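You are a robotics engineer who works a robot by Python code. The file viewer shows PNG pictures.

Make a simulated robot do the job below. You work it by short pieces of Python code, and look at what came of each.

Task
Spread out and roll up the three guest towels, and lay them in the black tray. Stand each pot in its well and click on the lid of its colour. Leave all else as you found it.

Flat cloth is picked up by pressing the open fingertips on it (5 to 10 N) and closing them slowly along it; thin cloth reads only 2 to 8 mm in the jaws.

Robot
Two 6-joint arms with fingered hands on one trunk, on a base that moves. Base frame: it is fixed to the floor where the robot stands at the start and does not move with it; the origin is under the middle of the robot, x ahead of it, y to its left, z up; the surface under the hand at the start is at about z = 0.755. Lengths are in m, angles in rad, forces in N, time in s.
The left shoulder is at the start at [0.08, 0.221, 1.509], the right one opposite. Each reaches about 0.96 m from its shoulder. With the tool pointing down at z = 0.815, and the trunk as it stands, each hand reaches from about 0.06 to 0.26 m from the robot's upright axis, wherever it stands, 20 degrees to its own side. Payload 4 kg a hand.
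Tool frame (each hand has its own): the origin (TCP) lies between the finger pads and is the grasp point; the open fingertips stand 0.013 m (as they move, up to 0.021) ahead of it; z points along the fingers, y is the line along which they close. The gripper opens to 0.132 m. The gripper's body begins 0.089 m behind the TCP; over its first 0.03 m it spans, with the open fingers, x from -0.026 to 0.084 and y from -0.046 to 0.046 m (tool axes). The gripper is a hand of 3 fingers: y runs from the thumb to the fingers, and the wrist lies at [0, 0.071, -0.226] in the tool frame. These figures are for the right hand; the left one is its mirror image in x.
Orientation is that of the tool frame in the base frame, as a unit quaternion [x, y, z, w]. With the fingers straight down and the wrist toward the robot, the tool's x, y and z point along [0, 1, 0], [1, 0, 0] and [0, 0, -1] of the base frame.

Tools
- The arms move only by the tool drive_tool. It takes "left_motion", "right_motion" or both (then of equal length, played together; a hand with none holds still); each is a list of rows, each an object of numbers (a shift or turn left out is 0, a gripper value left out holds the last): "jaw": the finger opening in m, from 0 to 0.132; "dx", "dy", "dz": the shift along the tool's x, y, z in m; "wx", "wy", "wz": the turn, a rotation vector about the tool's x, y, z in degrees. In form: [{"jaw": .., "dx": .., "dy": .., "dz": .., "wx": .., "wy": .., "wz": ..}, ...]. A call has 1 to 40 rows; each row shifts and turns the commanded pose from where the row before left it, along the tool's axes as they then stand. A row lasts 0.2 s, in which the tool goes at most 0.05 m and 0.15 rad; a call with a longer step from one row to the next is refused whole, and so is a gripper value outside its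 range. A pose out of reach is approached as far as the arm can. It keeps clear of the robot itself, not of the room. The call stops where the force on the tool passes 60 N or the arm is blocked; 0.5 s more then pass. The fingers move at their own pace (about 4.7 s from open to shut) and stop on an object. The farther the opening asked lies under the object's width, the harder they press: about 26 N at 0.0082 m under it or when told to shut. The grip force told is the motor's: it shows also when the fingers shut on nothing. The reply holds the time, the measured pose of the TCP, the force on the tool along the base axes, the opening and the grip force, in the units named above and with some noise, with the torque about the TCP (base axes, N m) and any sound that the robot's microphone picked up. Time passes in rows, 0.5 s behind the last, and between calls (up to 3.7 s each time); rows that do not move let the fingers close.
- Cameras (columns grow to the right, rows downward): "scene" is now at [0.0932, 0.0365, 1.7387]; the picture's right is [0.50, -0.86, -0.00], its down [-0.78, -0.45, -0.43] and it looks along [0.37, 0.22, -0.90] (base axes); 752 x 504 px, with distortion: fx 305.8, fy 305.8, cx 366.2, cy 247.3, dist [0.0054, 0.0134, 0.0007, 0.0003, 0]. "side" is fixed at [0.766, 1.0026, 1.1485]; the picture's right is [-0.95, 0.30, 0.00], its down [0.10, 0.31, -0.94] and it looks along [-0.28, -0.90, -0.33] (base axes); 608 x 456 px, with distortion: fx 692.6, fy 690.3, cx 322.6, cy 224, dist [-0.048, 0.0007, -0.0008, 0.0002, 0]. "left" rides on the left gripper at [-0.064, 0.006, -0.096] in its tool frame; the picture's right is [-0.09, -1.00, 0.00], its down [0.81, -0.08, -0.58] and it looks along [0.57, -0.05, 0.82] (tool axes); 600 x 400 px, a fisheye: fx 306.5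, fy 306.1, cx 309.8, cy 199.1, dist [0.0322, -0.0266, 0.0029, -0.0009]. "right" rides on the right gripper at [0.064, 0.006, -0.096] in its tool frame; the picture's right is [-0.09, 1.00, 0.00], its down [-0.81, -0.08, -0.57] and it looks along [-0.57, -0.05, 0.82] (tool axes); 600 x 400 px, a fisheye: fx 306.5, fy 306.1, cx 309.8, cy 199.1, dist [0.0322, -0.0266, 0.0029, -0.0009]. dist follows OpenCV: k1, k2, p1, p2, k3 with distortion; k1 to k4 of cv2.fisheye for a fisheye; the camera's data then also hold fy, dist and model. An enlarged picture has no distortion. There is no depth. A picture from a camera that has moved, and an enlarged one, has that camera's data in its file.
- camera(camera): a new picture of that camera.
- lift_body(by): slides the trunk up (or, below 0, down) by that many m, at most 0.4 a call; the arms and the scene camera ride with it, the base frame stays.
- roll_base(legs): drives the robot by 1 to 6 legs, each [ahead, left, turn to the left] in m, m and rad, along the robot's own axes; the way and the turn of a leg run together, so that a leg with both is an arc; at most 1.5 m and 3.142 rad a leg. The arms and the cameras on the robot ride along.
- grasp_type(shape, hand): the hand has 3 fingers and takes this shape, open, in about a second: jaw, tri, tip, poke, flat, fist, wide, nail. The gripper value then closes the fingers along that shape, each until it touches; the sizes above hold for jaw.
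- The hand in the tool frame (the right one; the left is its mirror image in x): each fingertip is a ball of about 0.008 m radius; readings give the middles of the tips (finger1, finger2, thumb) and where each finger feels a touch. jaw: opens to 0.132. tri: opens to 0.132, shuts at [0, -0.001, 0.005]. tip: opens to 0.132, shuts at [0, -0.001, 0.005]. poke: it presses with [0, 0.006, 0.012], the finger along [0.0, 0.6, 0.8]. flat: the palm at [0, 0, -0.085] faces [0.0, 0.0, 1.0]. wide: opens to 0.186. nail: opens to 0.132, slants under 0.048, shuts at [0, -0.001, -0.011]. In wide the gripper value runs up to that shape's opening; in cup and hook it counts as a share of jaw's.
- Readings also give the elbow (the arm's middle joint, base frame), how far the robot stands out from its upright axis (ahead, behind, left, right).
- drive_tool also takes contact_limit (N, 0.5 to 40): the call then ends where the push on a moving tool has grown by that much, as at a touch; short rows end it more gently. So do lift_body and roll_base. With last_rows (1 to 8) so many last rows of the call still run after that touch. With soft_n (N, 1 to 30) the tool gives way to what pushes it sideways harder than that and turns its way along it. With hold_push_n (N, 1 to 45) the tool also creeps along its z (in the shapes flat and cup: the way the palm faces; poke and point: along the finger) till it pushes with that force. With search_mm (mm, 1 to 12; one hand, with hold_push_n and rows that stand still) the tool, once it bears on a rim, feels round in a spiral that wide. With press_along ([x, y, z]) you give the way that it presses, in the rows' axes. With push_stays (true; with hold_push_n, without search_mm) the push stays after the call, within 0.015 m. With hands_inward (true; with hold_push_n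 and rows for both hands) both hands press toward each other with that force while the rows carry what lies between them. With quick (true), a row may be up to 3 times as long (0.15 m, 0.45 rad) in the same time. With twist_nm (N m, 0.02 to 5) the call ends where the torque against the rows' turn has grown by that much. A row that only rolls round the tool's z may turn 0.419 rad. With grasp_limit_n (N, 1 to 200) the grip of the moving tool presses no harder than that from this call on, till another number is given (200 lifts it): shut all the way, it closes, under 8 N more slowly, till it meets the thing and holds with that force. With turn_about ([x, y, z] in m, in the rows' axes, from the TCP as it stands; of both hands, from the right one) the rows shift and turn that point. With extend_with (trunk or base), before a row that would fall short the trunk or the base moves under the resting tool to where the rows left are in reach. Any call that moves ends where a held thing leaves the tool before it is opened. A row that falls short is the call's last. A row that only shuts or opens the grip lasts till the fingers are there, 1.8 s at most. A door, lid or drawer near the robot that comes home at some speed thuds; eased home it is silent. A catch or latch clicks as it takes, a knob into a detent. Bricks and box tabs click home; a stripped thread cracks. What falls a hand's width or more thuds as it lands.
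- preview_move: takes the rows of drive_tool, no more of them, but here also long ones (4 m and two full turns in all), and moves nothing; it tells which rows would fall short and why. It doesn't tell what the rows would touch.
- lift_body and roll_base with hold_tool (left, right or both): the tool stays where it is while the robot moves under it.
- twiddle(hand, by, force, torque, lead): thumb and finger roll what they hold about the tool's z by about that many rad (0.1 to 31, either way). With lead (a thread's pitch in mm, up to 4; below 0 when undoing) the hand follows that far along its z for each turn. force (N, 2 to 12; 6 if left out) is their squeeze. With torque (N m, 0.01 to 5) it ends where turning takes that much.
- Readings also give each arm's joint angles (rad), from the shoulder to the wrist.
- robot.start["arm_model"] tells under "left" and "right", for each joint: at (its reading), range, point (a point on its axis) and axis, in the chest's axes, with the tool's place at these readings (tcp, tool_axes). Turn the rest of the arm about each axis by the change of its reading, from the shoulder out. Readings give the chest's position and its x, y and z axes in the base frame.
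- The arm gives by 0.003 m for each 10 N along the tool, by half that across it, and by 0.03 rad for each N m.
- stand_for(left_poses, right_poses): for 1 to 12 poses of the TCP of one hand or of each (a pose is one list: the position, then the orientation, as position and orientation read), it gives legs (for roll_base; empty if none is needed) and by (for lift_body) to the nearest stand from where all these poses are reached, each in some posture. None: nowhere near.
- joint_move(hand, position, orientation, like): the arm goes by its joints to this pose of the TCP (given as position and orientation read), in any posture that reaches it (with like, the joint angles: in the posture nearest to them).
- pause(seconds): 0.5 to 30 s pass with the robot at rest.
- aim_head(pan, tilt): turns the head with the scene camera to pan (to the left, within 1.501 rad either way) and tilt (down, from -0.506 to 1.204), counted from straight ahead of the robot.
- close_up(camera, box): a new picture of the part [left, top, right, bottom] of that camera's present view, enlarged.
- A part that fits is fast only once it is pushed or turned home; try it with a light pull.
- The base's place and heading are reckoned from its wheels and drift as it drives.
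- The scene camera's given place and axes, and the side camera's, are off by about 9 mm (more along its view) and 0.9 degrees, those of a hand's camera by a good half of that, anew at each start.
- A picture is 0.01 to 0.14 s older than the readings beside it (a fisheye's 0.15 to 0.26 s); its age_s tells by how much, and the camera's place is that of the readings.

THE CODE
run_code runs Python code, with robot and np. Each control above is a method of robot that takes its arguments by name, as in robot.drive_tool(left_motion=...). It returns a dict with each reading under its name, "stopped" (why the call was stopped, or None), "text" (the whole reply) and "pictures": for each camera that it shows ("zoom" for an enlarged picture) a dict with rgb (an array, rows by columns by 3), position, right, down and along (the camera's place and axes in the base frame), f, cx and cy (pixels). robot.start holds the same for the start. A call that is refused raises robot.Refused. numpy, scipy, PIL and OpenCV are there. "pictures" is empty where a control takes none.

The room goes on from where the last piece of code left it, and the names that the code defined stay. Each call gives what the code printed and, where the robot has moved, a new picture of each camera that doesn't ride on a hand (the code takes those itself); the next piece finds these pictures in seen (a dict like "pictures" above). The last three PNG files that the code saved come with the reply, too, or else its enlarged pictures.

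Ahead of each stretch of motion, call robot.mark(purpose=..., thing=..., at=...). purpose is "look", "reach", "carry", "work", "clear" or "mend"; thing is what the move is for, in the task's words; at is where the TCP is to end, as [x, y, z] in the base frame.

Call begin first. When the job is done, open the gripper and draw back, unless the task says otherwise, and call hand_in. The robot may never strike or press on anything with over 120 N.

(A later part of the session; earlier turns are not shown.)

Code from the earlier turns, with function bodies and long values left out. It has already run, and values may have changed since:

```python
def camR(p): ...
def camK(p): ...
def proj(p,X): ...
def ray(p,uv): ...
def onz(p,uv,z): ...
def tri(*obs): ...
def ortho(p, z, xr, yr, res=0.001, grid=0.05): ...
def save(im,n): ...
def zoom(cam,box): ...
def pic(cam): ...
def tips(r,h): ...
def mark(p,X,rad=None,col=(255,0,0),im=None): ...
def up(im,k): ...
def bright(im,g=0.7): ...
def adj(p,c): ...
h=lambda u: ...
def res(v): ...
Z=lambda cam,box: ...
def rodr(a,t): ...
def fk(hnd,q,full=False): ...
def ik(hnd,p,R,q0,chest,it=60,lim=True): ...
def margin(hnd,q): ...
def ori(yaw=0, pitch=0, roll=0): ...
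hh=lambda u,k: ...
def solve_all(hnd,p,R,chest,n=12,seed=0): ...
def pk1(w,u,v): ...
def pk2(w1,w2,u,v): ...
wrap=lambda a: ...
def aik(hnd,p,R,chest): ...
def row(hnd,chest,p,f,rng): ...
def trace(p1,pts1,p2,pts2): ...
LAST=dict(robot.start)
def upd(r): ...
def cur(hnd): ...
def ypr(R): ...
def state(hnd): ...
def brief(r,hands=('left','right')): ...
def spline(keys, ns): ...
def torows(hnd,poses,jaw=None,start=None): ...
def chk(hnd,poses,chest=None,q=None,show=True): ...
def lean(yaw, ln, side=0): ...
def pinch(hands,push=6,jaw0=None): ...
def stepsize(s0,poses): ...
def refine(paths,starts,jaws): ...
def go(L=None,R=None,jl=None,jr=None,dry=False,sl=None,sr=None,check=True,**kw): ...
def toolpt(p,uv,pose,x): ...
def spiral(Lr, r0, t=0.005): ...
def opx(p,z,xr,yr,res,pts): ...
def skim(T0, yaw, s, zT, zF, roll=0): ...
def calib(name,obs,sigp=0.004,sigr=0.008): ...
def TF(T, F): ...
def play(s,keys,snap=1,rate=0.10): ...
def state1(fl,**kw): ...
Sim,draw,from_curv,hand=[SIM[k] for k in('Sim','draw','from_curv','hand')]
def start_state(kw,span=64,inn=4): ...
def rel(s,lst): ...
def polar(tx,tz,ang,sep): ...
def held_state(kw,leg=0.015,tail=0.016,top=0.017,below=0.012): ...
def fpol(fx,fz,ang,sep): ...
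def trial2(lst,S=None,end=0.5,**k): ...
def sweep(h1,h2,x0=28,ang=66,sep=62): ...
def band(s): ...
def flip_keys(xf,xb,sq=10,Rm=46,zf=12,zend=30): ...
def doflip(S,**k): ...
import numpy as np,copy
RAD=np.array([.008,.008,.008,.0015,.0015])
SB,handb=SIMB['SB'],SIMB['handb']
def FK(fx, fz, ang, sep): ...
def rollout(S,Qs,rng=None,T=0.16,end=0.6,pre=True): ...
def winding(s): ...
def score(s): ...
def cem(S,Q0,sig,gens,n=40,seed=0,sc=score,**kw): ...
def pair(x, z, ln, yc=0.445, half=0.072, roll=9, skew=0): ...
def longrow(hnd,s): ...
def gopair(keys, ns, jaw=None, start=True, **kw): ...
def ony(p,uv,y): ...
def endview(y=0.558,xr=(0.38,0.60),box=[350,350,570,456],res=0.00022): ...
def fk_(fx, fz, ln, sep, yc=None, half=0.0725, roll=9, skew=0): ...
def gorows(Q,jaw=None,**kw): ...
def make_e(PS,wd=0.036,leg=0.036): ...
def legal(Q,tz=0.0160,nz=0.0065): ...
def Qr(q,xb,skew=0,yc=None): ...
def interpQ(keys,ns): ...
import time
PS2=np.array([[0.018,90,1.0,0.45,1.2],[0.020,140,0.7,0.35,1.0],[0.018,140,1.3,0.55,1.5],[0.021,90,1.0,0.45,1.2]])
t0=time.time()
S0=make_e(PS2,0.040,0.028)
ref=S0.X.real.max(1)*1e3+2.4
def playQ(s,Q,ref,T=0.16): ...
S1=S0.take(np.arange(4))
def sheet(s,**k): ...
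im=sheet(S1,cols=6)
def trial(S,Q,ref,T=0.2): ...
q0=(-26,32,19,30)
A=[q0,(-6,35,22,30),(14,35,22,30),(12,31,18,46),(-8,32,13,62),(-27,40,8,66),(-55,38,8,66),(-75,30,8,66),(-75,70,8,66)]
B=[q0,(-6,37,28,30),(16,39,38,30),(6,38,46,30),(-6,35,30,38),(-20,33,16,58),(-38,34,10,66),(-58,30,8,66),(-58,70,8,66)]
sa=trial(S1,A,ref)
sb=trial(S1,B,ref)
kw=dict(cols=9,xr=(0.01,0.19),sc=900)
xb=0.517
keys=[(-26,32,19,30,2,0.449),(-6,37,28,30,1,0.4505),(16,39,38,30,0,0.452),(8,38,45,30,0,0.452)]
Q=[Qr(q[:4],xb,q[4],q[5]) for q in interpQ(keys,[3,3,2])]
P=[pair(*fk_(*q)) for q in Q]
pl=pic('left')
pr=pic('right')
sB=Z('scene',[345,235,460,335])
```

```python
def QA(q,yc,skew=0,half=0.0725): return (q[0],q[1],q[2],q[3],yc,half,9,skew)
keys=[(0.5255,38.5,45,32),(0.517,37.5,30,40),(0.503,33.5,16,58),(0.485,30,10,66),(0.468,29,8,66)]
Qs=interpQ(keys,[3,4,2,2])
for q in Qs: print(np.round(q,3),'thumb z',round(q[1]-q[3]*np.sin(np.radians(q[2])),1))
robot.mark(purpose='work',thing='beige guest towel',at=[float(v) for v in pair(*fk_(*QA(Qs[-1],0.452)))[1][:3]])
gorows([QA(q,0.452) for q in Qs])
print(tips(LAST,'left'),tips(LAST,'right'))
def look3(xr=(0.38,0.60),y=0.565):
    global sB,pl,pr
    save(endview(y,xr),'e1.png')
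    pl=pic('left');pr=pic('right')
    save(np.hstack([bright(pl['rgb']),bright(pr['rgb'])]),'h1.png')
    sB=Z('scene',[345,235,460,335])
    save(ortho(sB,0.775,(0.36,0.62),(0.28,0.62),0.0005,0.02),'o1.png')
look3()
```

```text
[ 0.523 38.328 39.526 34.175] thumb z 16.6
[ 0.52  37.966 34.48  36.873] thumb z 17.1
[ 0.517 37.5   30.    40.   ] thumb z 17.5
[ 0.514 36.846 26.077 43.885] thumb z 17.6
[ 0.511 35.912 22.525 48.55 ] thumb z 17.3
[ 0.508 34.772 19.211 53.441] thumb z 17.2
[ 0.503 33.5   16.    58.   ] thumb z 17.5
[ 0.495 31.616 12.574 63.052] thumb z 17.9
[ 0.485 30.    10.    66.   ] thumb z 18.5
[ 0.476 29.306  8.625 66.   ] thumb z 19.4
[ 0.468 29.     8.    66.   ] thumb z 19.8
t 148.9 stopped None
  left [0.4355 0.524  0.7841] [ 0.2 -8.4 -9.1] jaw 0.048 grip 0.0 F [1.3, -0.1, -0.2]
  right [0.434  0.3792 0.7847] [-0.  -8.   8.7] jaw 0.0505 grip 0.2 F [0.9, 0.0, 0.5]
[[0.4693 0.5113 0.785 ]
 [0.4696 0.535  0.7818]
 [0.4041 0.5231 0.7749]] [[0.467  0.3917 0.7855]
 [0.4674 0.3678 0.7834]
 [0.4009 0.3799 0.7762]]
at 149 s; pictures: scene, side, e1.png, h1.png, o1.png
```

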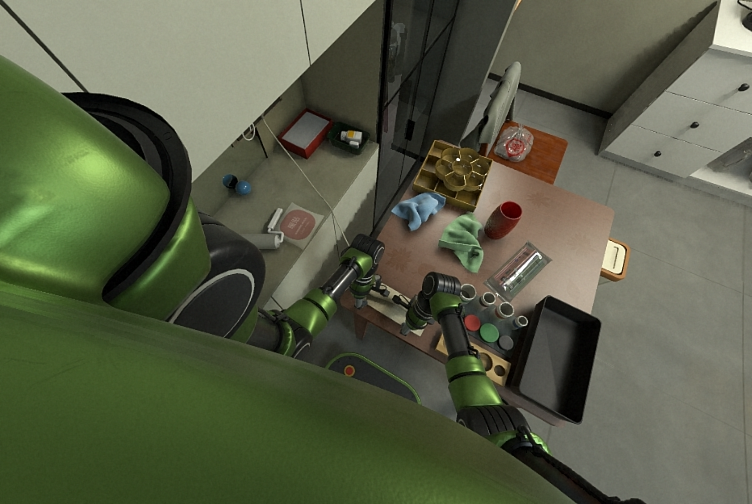

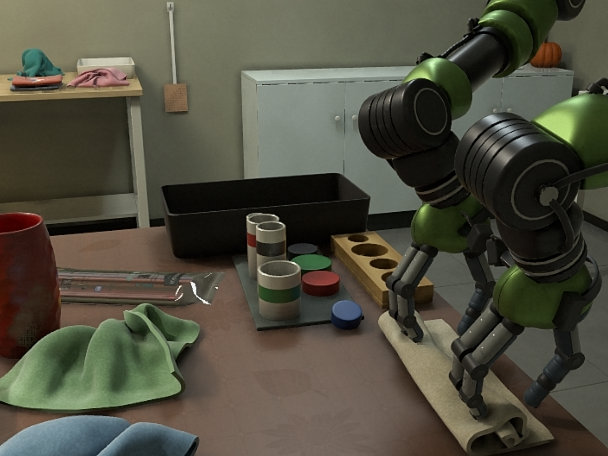

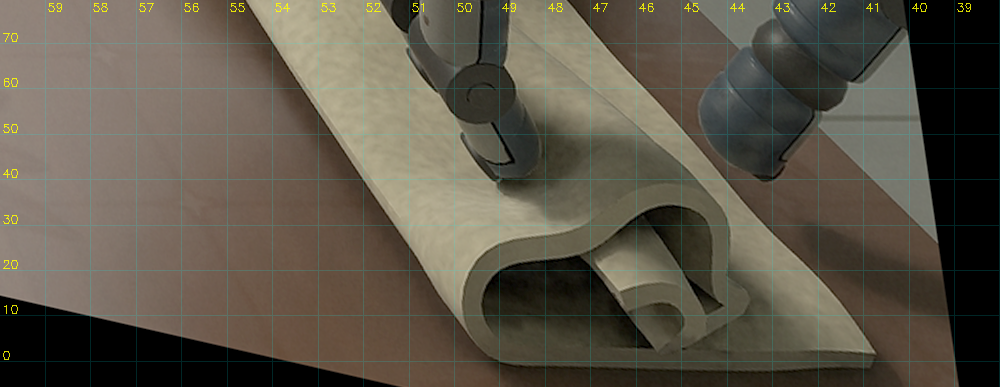

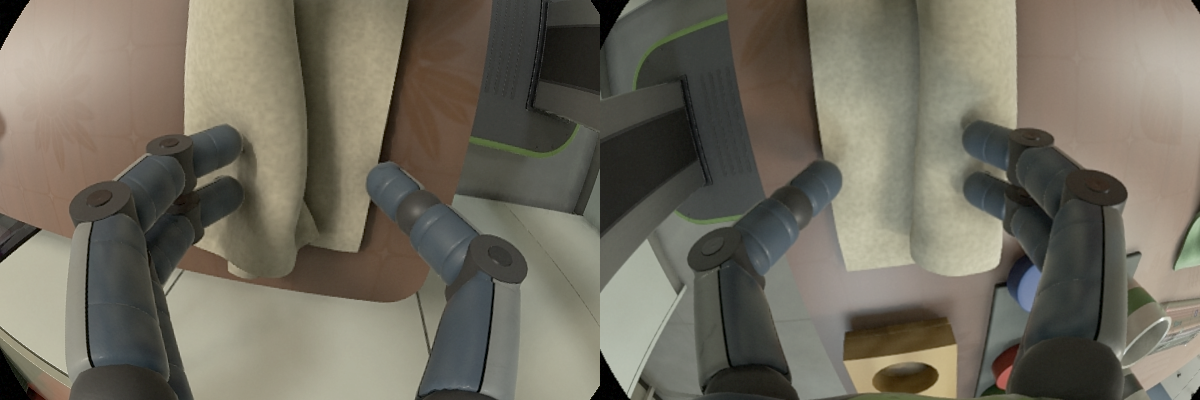

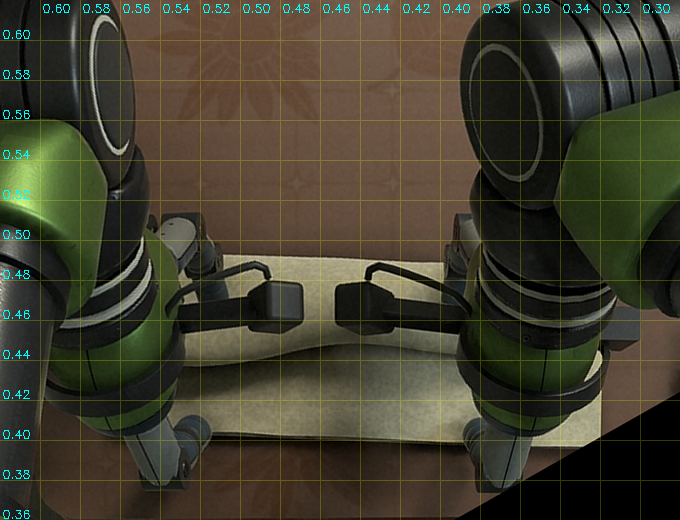

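```python
p=Z('side',[455,395,560,456]);save(bright(p['rgb']),'e1.png')
p=zoom('left',[170,170,390,300]);save(bright(p['rgb']),'h1.png')
p=zoom('right',[200,150,440,310]);save(bright(p['rgb']),'h2.png')
```

```text
at 149 s; pictures: e1.png, h1.png, h2.png
```

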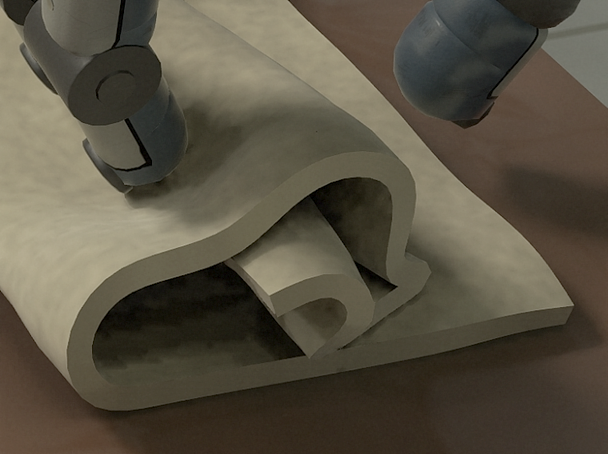

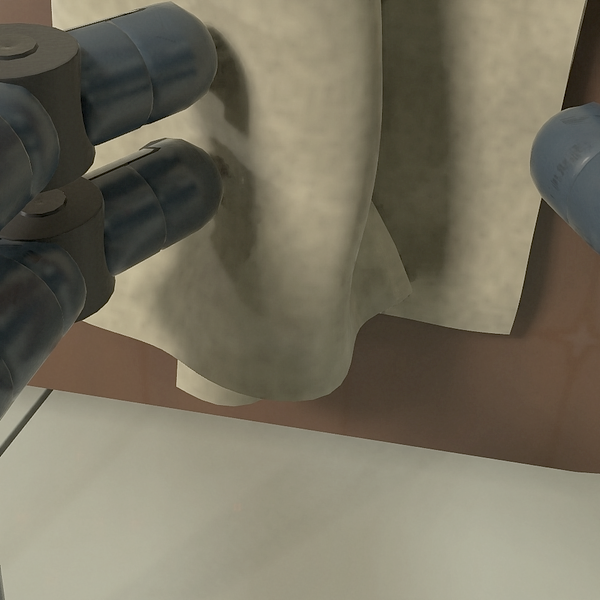

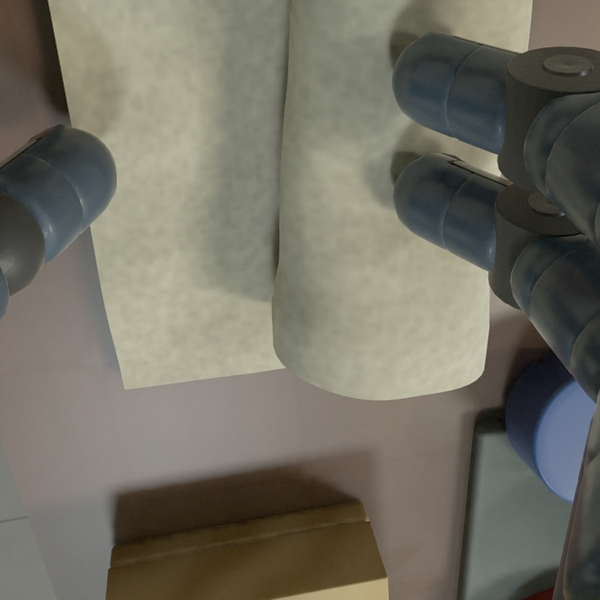

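```python
keys=[(0.468,29,8,66),(0.455,28,7.5,66),(0.441,26.5,7,66)]
Qs=interpQ(keys,[2,2])
robot.mark(purpose='work',thing='beige guest towel',at=[float(v) for v in pair(*fk_(*QA(Qs[-1],0.452)))[1][:3]])
P=[pair(*fk_(*QA(q,0.452))) for q in Qs]
go([p[0] for p in P],[p[1] for p in P],None,None)
print(tips(LAST,'left'),tips(LAST,'right'))
look3((0.36,0.56))
```

```text
t 150.6 stopped None
  left [0.4075 0.5248 0.7834] [-0.4 -6.9 -9.1] jaw 0.048 grip 0.0 F [1.9, -0.6, 0.1]
  right [0.4076 0.3797 0.7825] [-0.1 -6.8  9.3] jaw 0.0499 grip 0.0 F [0.9, 0.9, 1.2]
[[0.4412 0.5118 0.7834]
 [0.4416 0.5355 0.7801]
 [0.3759 0.5242 0.775 ]] [[0.4406 0.3922 0.7827]
 [0.441  0.3683 0.7804]
 [0.3743 0.3805 0.7748]]
at 151 s; pictures: scene, side, e1.png, h1.png, o1.png
```

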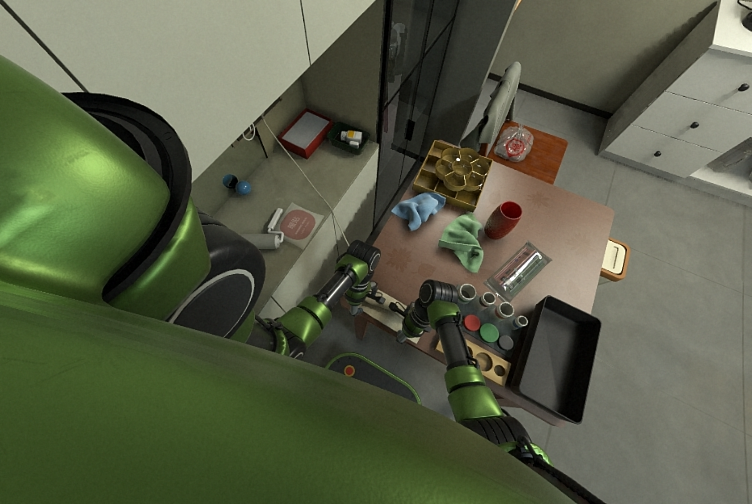

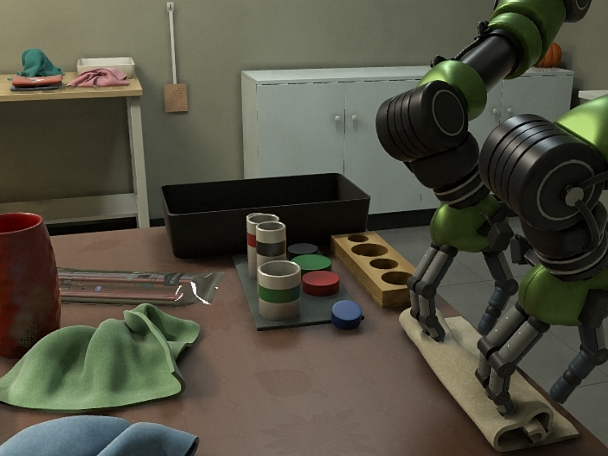

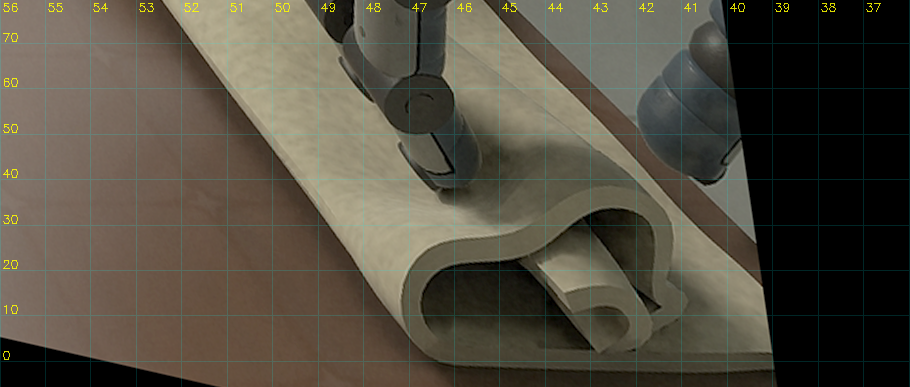

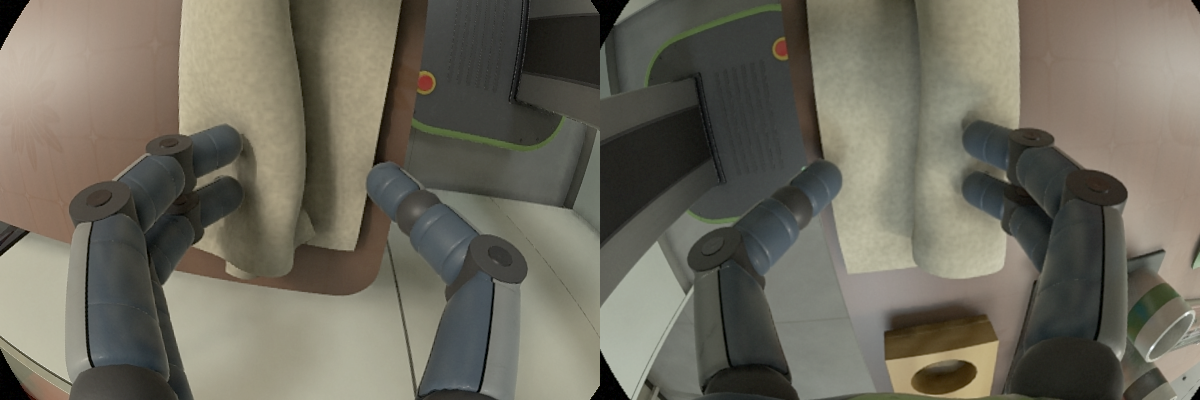

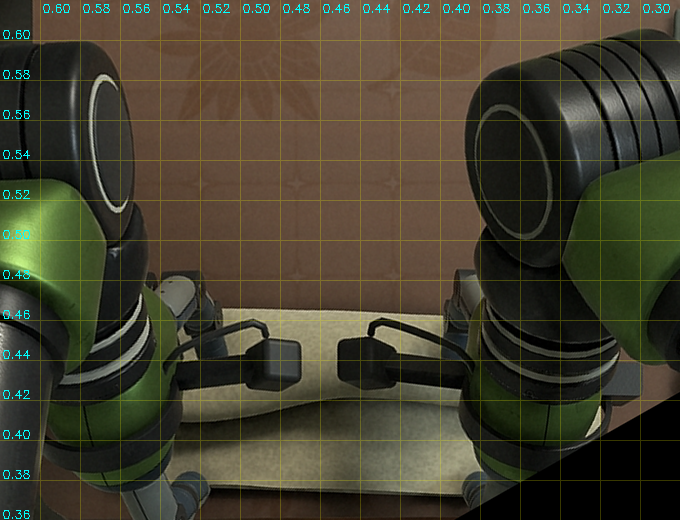

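```python
keys=[(0.441,26.5,7,66),(0.446,44,7,72),(0.472,46,4,83),(0.483,30,0,86),(0.482,14,-1.5,86)]
Qs=interpQ(keys,[2,2,1,2])
ycs=np.linspace(0.452,0.447,len(Qs))
robot.mark(purpose='reach',thing='beige guest towel',at=[float(v) for v in pair(*fk_(*QA(Qs[-1],0.447)))[1][:3]])
gorows([QA(q,y) for q,y in zip(Qs,ycs)])
print(tips(LAST,'left'),tips(LAST,'right'))
look3((0.36,0.56))
```

```text
t 152.8 stopped None
  left [0.4389 0.5198 0.7745] [ 0.2  1.6 -8.9] jaw 0.0694 grip 0.0 F [0.7, -0.4, 0.3]
  right [0.4392 0.3745 0.775 ] [-0.1  1.3  8.9] jaw 0.0685 grip 0.1 F [0.5, 0.2, 0.4]
[[0.4809 0.5079 0.7698]
 [0.4814 0.5304 0.7668]
 [0.3954 0.519  0.7714]] [[0.481  0.3872 0.7711]
 [0.4822 0.363  0.7679]
 [0.3949 0.3749 0.7714]]
at 153 s; pictures: scene, side, e1.png, h1.png, o1.png
```

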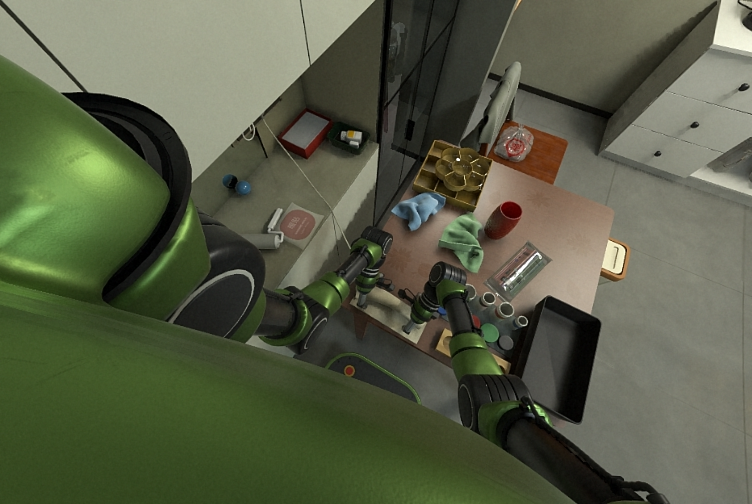

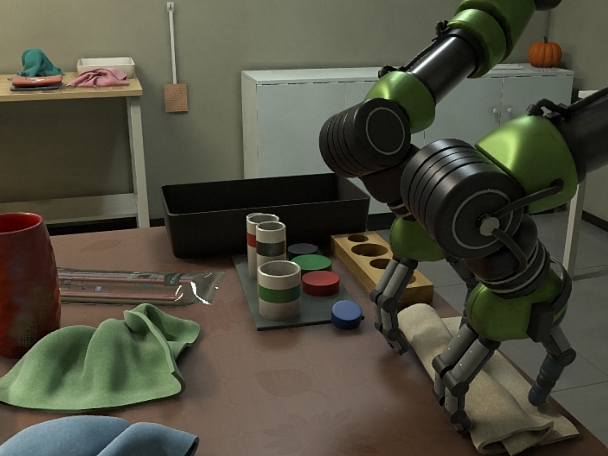

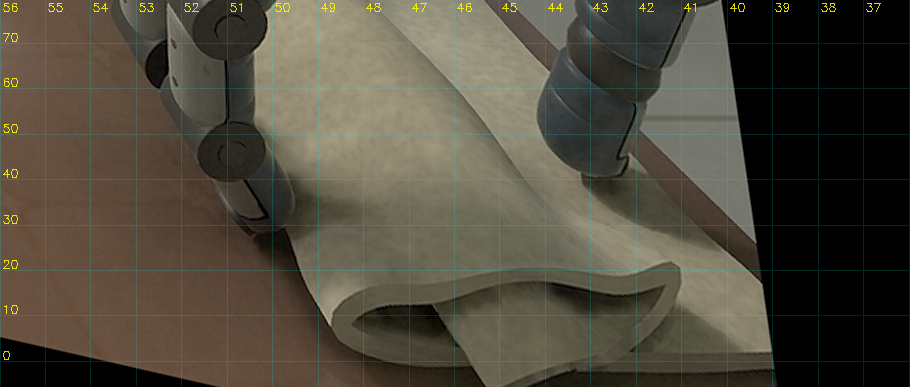

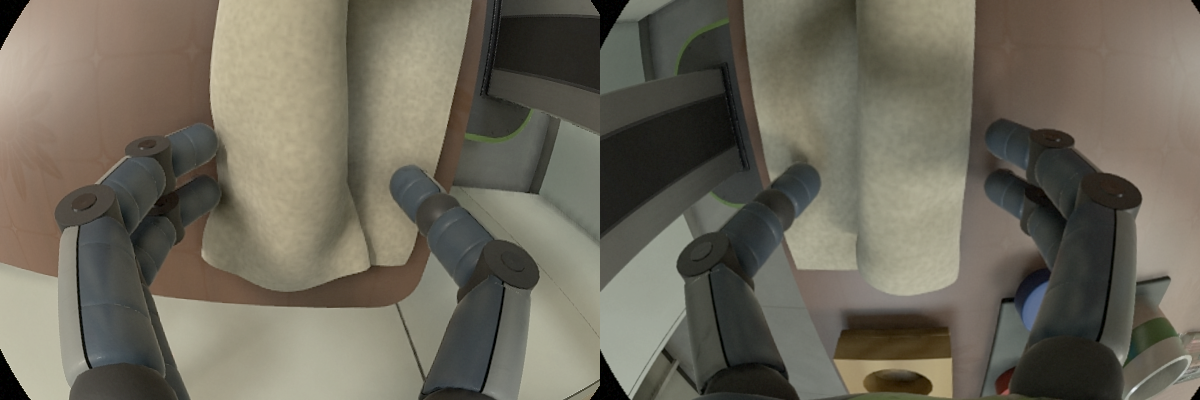

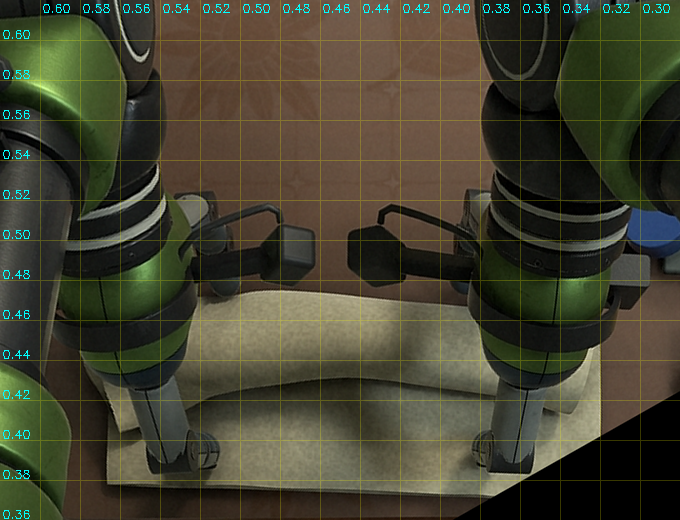

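```python
keys=[(0.482,14,-1.5,86),(0.476,15,-1,66),(0.473,21.5,6,51),(0.473,27.5,17,39)]
Qs=interpQ(keys,[4,3,3])
for q in Qs: print(np.round(q,3),'thumb',round(q[0]-q[3]*np.cos(np.radians(q[2]))/1e3,4),round(q[1]-q[3]*np.sin(np.radians(q[2])),1))
robot.mark(purpose='work',thing='beige guest towel',at=[float(v) for v in pair(*fk_(*QA(Qs[-1],0.447)))[1][:3]])
gorows([QA(q,0.447) for q in Qs])
print(tips(LAST,'left'),tips(LAST,'right'))
look3((0.36,0.56))
```

```text
[ 0.48  14.069 -1.468 81.   ] thumb 0.3993 16.1
[ 0.479 14.267 -1.374 76.   ] thumb 0.4027 16.1
[ 0.477 14.582 -1.218 71.   ] thumb 0.4063 16.1
[ 0.476 15.    -1.    66.   ] thumb 0.41 16.2
[ 0.475 16.43   0.291 60.877] thumb 0.4138 16.1
[ 0.474 18.994  2.973 55.753] thumb 0.4178 16.1
[ 0.473 21.5    6.    51.   ] thumb 0.4223 16.2
[ 0.473 23.554  9.156 46.691] thumb 0.4269 16.1
[ 0.473 25.555 12.856 42.679] thumb 0.4314 16.1
[ 0.473 27.5   17.    39.   ] thumb 0.4357 16.1
t 156.2 stopped None
  left [0.4528 0.5191 0.7823] [  0.1 -16.8  -8.9] jaw 0.0143 grip 1.1 F [1.1, -0.4, 0.2]
  right [0.4529 0.3744 0.7815] [ -0.1 -16.7   9.3] jaw 0.0223 grip 0.1 F [0.2, 0.2, 0.2]
[[0.4685 0.5064 0.7844]
 [0.4703 0.5304 0.7803]
 [0.4394 0.519  0.775 ]] [[0.4737 0.3867 0.7837]
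 [0.4731 0.3632 0.7799]
 [0.4335 0.3748 0.7717]]
at 156 s; pictures: scene, side, e1.png, h1.png, o1.png
```

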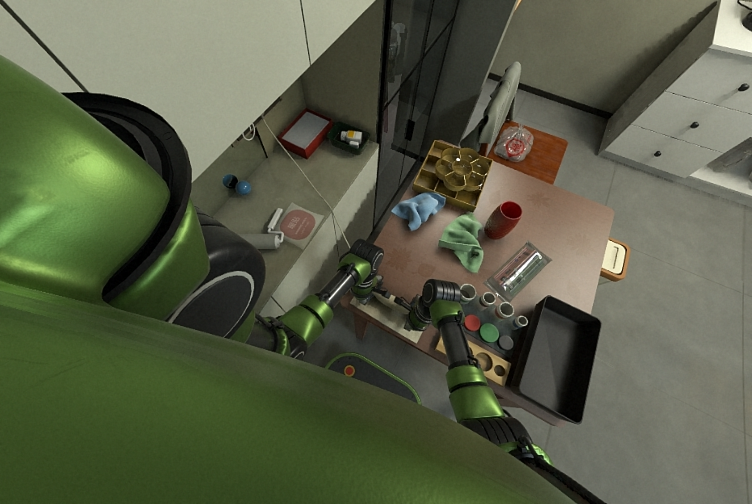

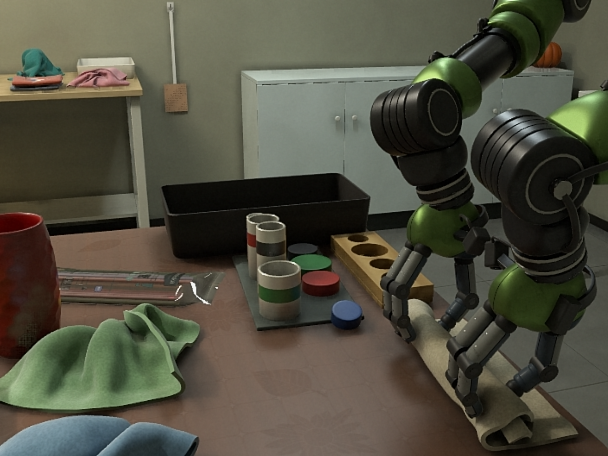

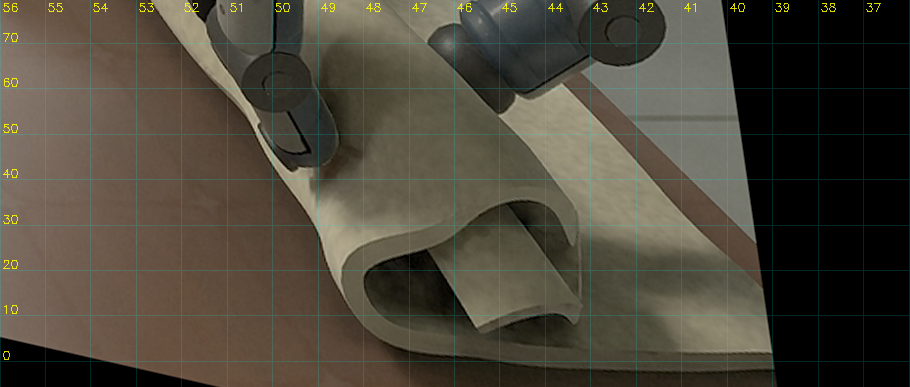

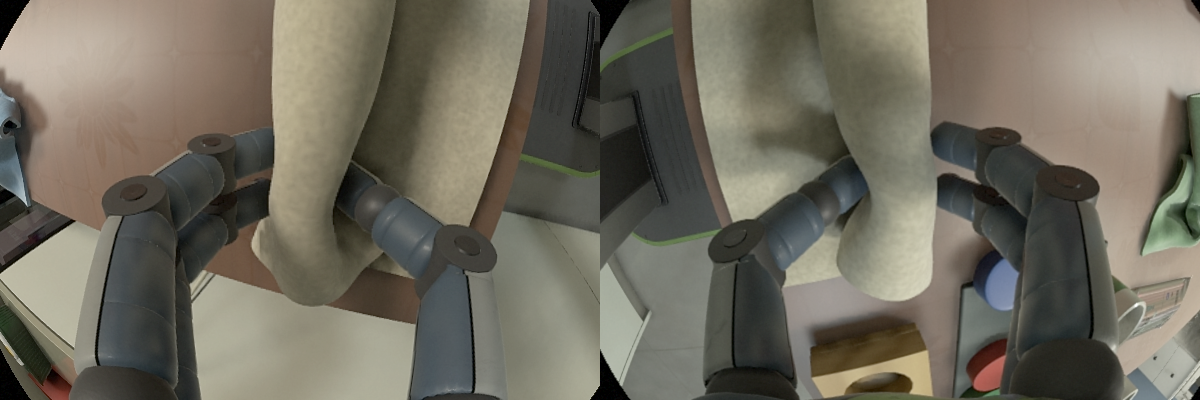

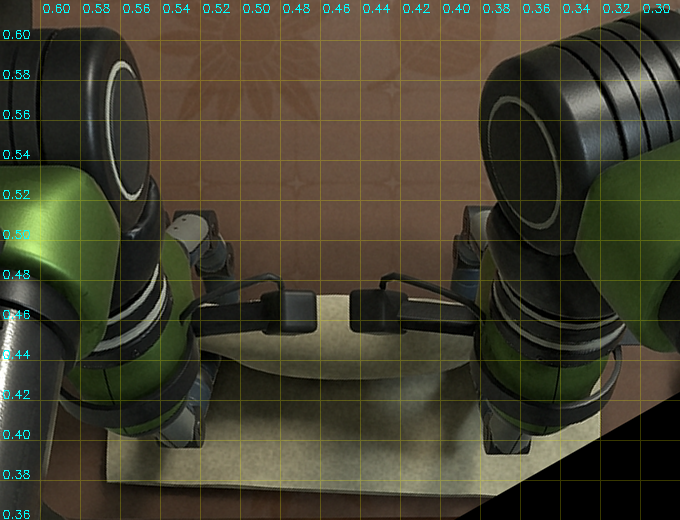

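```python
def thumbz(q):
    a,b=handb(FK(*[np.array([v],float) for v in (q[0]*1e3,q[1],q[2],q[3])]))
    return np.round([a[0,2].real*1e3,a[0,2].imag*1e3,b[0,2].real*1e3,b[0,2].imag*1e3,min(a[0,4].imag,b[0,4].imag)*1e3],1)
print(RAD)
for q in [(0.527,38,45,33),(0.523,38.3,39.5,34),(0.517,37.5,30,40),(0.535,39,48,31),(0.535,42,50,31),(0.535,44,55,31),(0.482,14,-1.5,86),(0.473,27.5,17,39)]:
    print(q,thumbz(q))
```

```text
Traceback (most recent call last):
  File "code94", line 4, in <module>
    print(RAD)
          ^^^
NameError: name 'RAD' is not defined
at 156 s; pictures: none, as the robot has not moved
```

```python
print(SB.RAD if hasattr(SB,'RAD') else None)
for q in [(0.527,38,45,33),(0.523,38.3,39.5,34),(0.517,37.5,30,40),(0.535,39,48,31),(0.535,42,50,31),(0.535,44,55,31),(0.482,14,-1.5,86),(0.473,27.5,17,39)]:
    print(q,thumbz(q))
a,b=handb(FK(*[np.array([v],float) for v in (0,0,0,31)]));print(np.round(a*1e3,1),np.round(b*1e3,1))
a,b=handb(FK(*[np.array([v],float) for v in (0,0,0,66)]));print(np.round(a*1e3,1),np.round(b*1e3,1))
```

```text
None
(0.527, 38, 45, 33) [449.6  26.6 502.8  14.5   5.5]
(0.523, 38.3, 39.5, 34) [444.2  34.  495.9  16.6   7.2]
(0.517, 37.5, 30, 40) [434.5  44.6 481.5  17.6   7.9]
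(0.535, 39, 48, 31) [459.4  24.5 513.4  15.7   7. ]
(0.535, 42, 50, 31) [460.   24.9 514.2  18.    9.4]
(0.535, 44, 55, 31) [461.7  20.4 516.4  18.3  10.1]
(0.482, 14, -1.5, 86) [385.2  67.4 395.3  16.8   9.8]
(0.473, 27.5, 17, 39) [394.9  53.1 434.8  16.4   6.7]
[[ 26.9+44.7j  15.5+14.2j -61.4+46.5j   5.9 -5.1j -39.6 -2.2j]] [[ 15.5+14.2j  -1.  -0.5j -31.8 +0.5j   0.3-10.1j -35.5 -8.5j]]
[[ 21.4+48.7j  14.8+15.8j -87. +50.j    7.  -4.5j -74.9 -0.7j]] [[ 14.8+15.8j  -0.3 -0.5j -66.8 +0.5j   1.9-10.j  -72.1 -7.6j]]
at 156 s; pictures: none, as the robot has not moved
```

```python
keys=[(0.469,26.5,17,31),(0.474,29,20,31),(0.500,35,31,31),(0.530,41,43,31),(0.541,43.5,54,31)]
Qs=interpQ(keys,[2,3,3,3])
ycs=np.linspace(0.447,0.452,len(Qs))
P=[pair(*fk_(*QA(q,y))) for q,y in zip(Qs,ycs)]
robot.mark(purpose='work',thing='beige guest towel',at=[float(v) for v in P[-1][1][:3]])
go([p[0] for p in P],[p[1] for p in P],None,[0.017]*len(P))
print(tips(LAST,'left'),tips(LAST,'right'))
look3((0.40,0.60))
```

```text
t 159.4 stopped None
  left [0.5273 0.5246 0.789 ] [  0.2 -54.3  -9.3] jaw 0.0139 grip 0.7 F [-0.5, -1.7, 0.4]
  right [0.5283 0.3796 0.7891] [  0.4 -53.8   8.7] jaw 0.0143 grip 0.7 F [-1.1, 0.5, -0.6]
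[[0.5385 0.5119 0.8002]
 [0.5425 0.5359 0.798 ]
 [0.5211 0.5245 0.7751]] [[0.5391 0.392  0.7981]
 [0.5426 0.3686 0.7968]
 [0.5216 0.3799 0.7753]]
at 160 s; pictures: scene, side, e1.png, h1.png, o1.png
```

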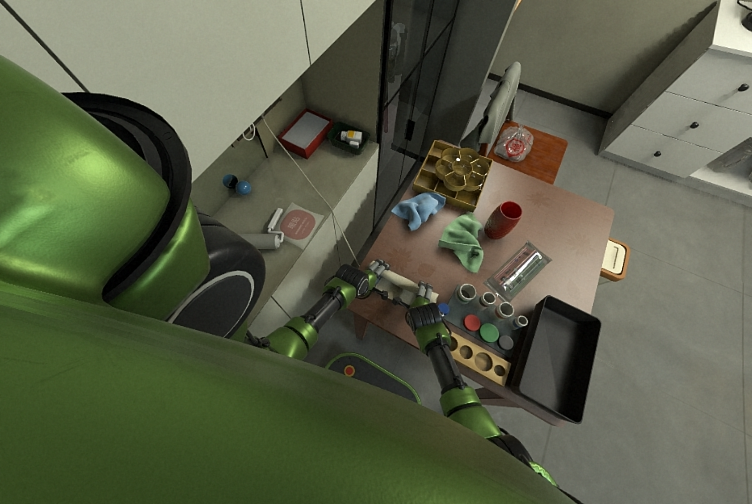

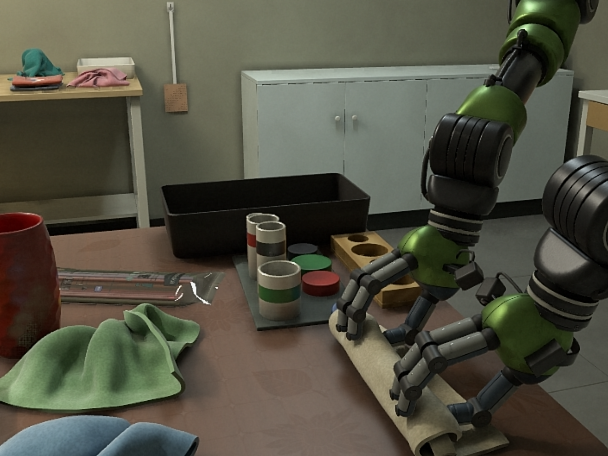

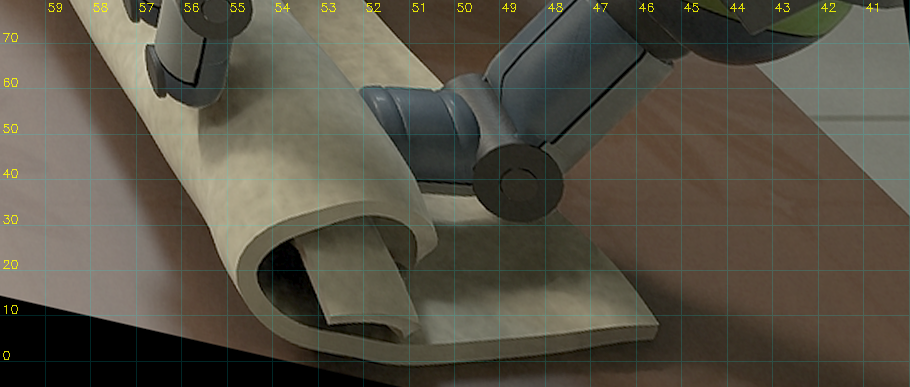

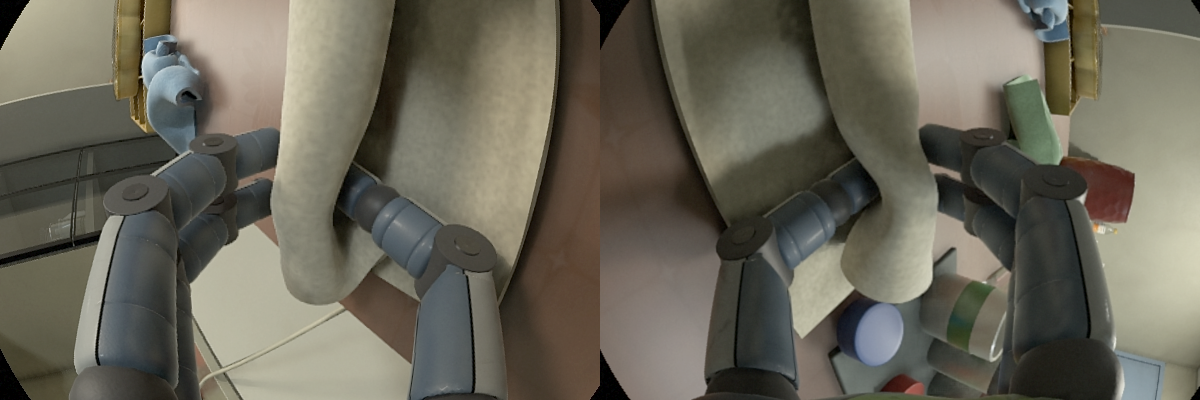

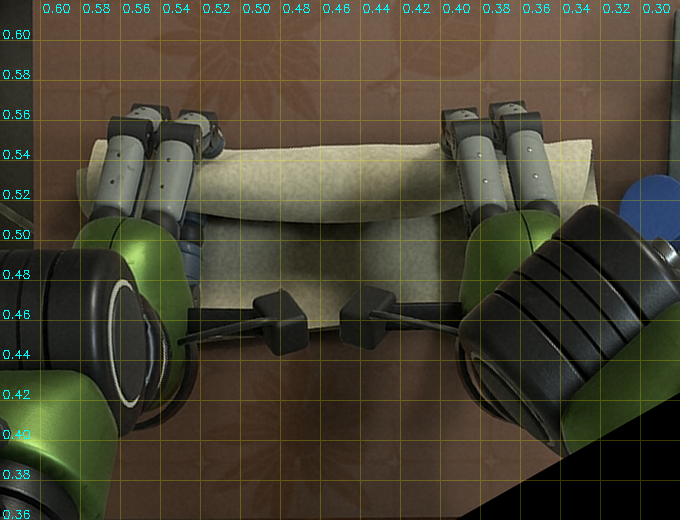

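```python
keys=[(0.541,43.5,54,31),(0.537,40.5,37,37),(0.532,35.5,21,48),(0.527,32,12,60)]
Qs=interpQ(keys,[3,2,3])
for q in Qs: print(np.round(q,3),thumbz(q))
robot.mark(purpose='work',thing='beige guest towel',at=[float(v) for v in pair(*fk_(*QA(Qs[-1],0.452)))[1][:3]])
gorows([QA(q,0.452) for q in Qs])
print(tips(LAST,'left'),tips(LAST,'right'))
look3((0.40,0.60))
```

```text
[ 0.54  43.005 49.188 31.883] [464.3  26.5 518.4  18.6   9.9]
[ 0.539 41.909 43.442 34.099] [460.3  32.1 513.   18.3   9.2]
[ 0.537 40.5   37.    37.   ] [456.1  38.5 506.6  18.2   8.7]
[ 0.535 38.04  28.447 42.087] [450.8  46.8 496.7  18.1   8.4]
[ 0.532 35.5   21.    48.   ] [445.8  54.1 486.3  18.5   8.9]
[ 0.53  33.949 16.667 52.503] [442.2  58.5 478.9  19.2   9.7]
[ 0.528 32.708 13.333 56.551] [439.1  62.  472.5  20.   10.7]
[ 0.527 32.    12.    60.   ] [435.9  63.2 467.5  19.9  10.7]
t 162.2 stopped None
  left [0.4974 0.5244 0.7854] [  0.  -11.6  -8.9] jaw 0.0428 grip 0.0 F [1.2, -0.3, 0.0]
  right [0.4979 0.3802 0.7856] [  0.3 -12.1   8.7] jaw 0.0437 grip 0.1 F [0.6, 0.5, 0.5]
[[0.5279 0.5117 0.788 ]
 [0.5283 0.5354 0.7846]
 [0.4689 0.5245 0.7755]] [[0.5273 0.3928 0.7885]
 [0.5297 0.3695 0.7847]
 [0.4684 0.3806 0.7755]]
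at 162 s; pictures: scene, side, e1.png, h1.png, o1.png
```

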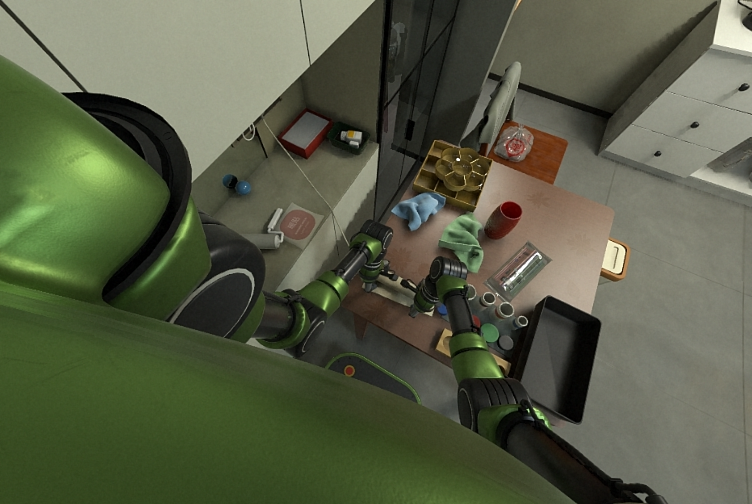

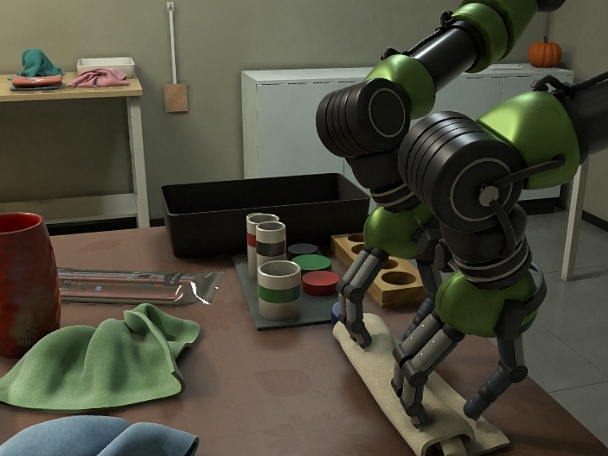

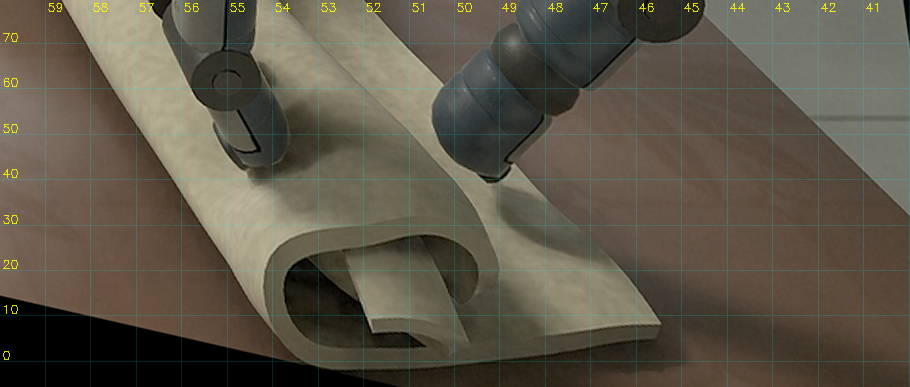

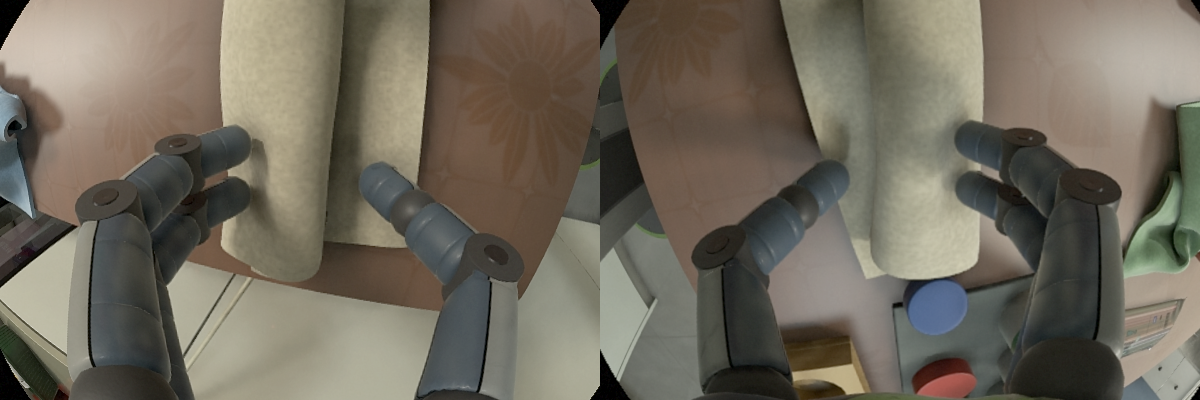

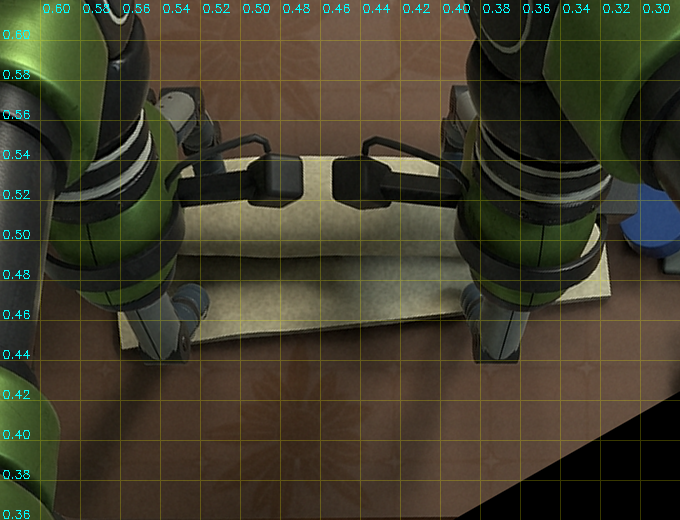

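```python
keys=[(0.527,32,12,60),(0.509,30,9,66),(0.512,46,8,74),(0.538,48,4,84),(0.547,31,0.5,86),(0.545,14,-1.5,86)]
Qs=interpQ(keys,[2,2,2,1,2])
ycs=np.linspace(0.452,0.450,len(Qs))
robot.mark(purpose='work',thing='beige guest towel',at=[float(v) for v in pair(*fk_(*QA(Qs[-1],0.450)))[1][:3]])
gorows([QA(q,y) for q,y in zip(Qs,ycs)])
print(tips(LAST,'left'),tips(LAST,'right'))
look3((0.40,0.60))
```

```text
t 165.2 stopped None
  left [0.5019 0.5224 0.7757] [-0.   1.3 -9.1] jaw 0.0688 grip 0.0 F [0.6, -0.7, 0.4]
  right [0.5008 0.3771 0.775 ] [-0.2  1.6  9.3] jaw 0.0688 grip 0.0 F [0.3, 0.4, 0.3]
[[0.5442 0.5096 0.7716]
 [0.5442 0.5336 0.7682]
 [0.4585 0.5224 0.7726]] [[0.5428 0.3894 0.7712]
 [0.5432 0.366  0.767 ]
 [0.457  0.3777 0.7722]]
at 165 s; pictures: scene, side, e1.png, h1.png, o1.png
```

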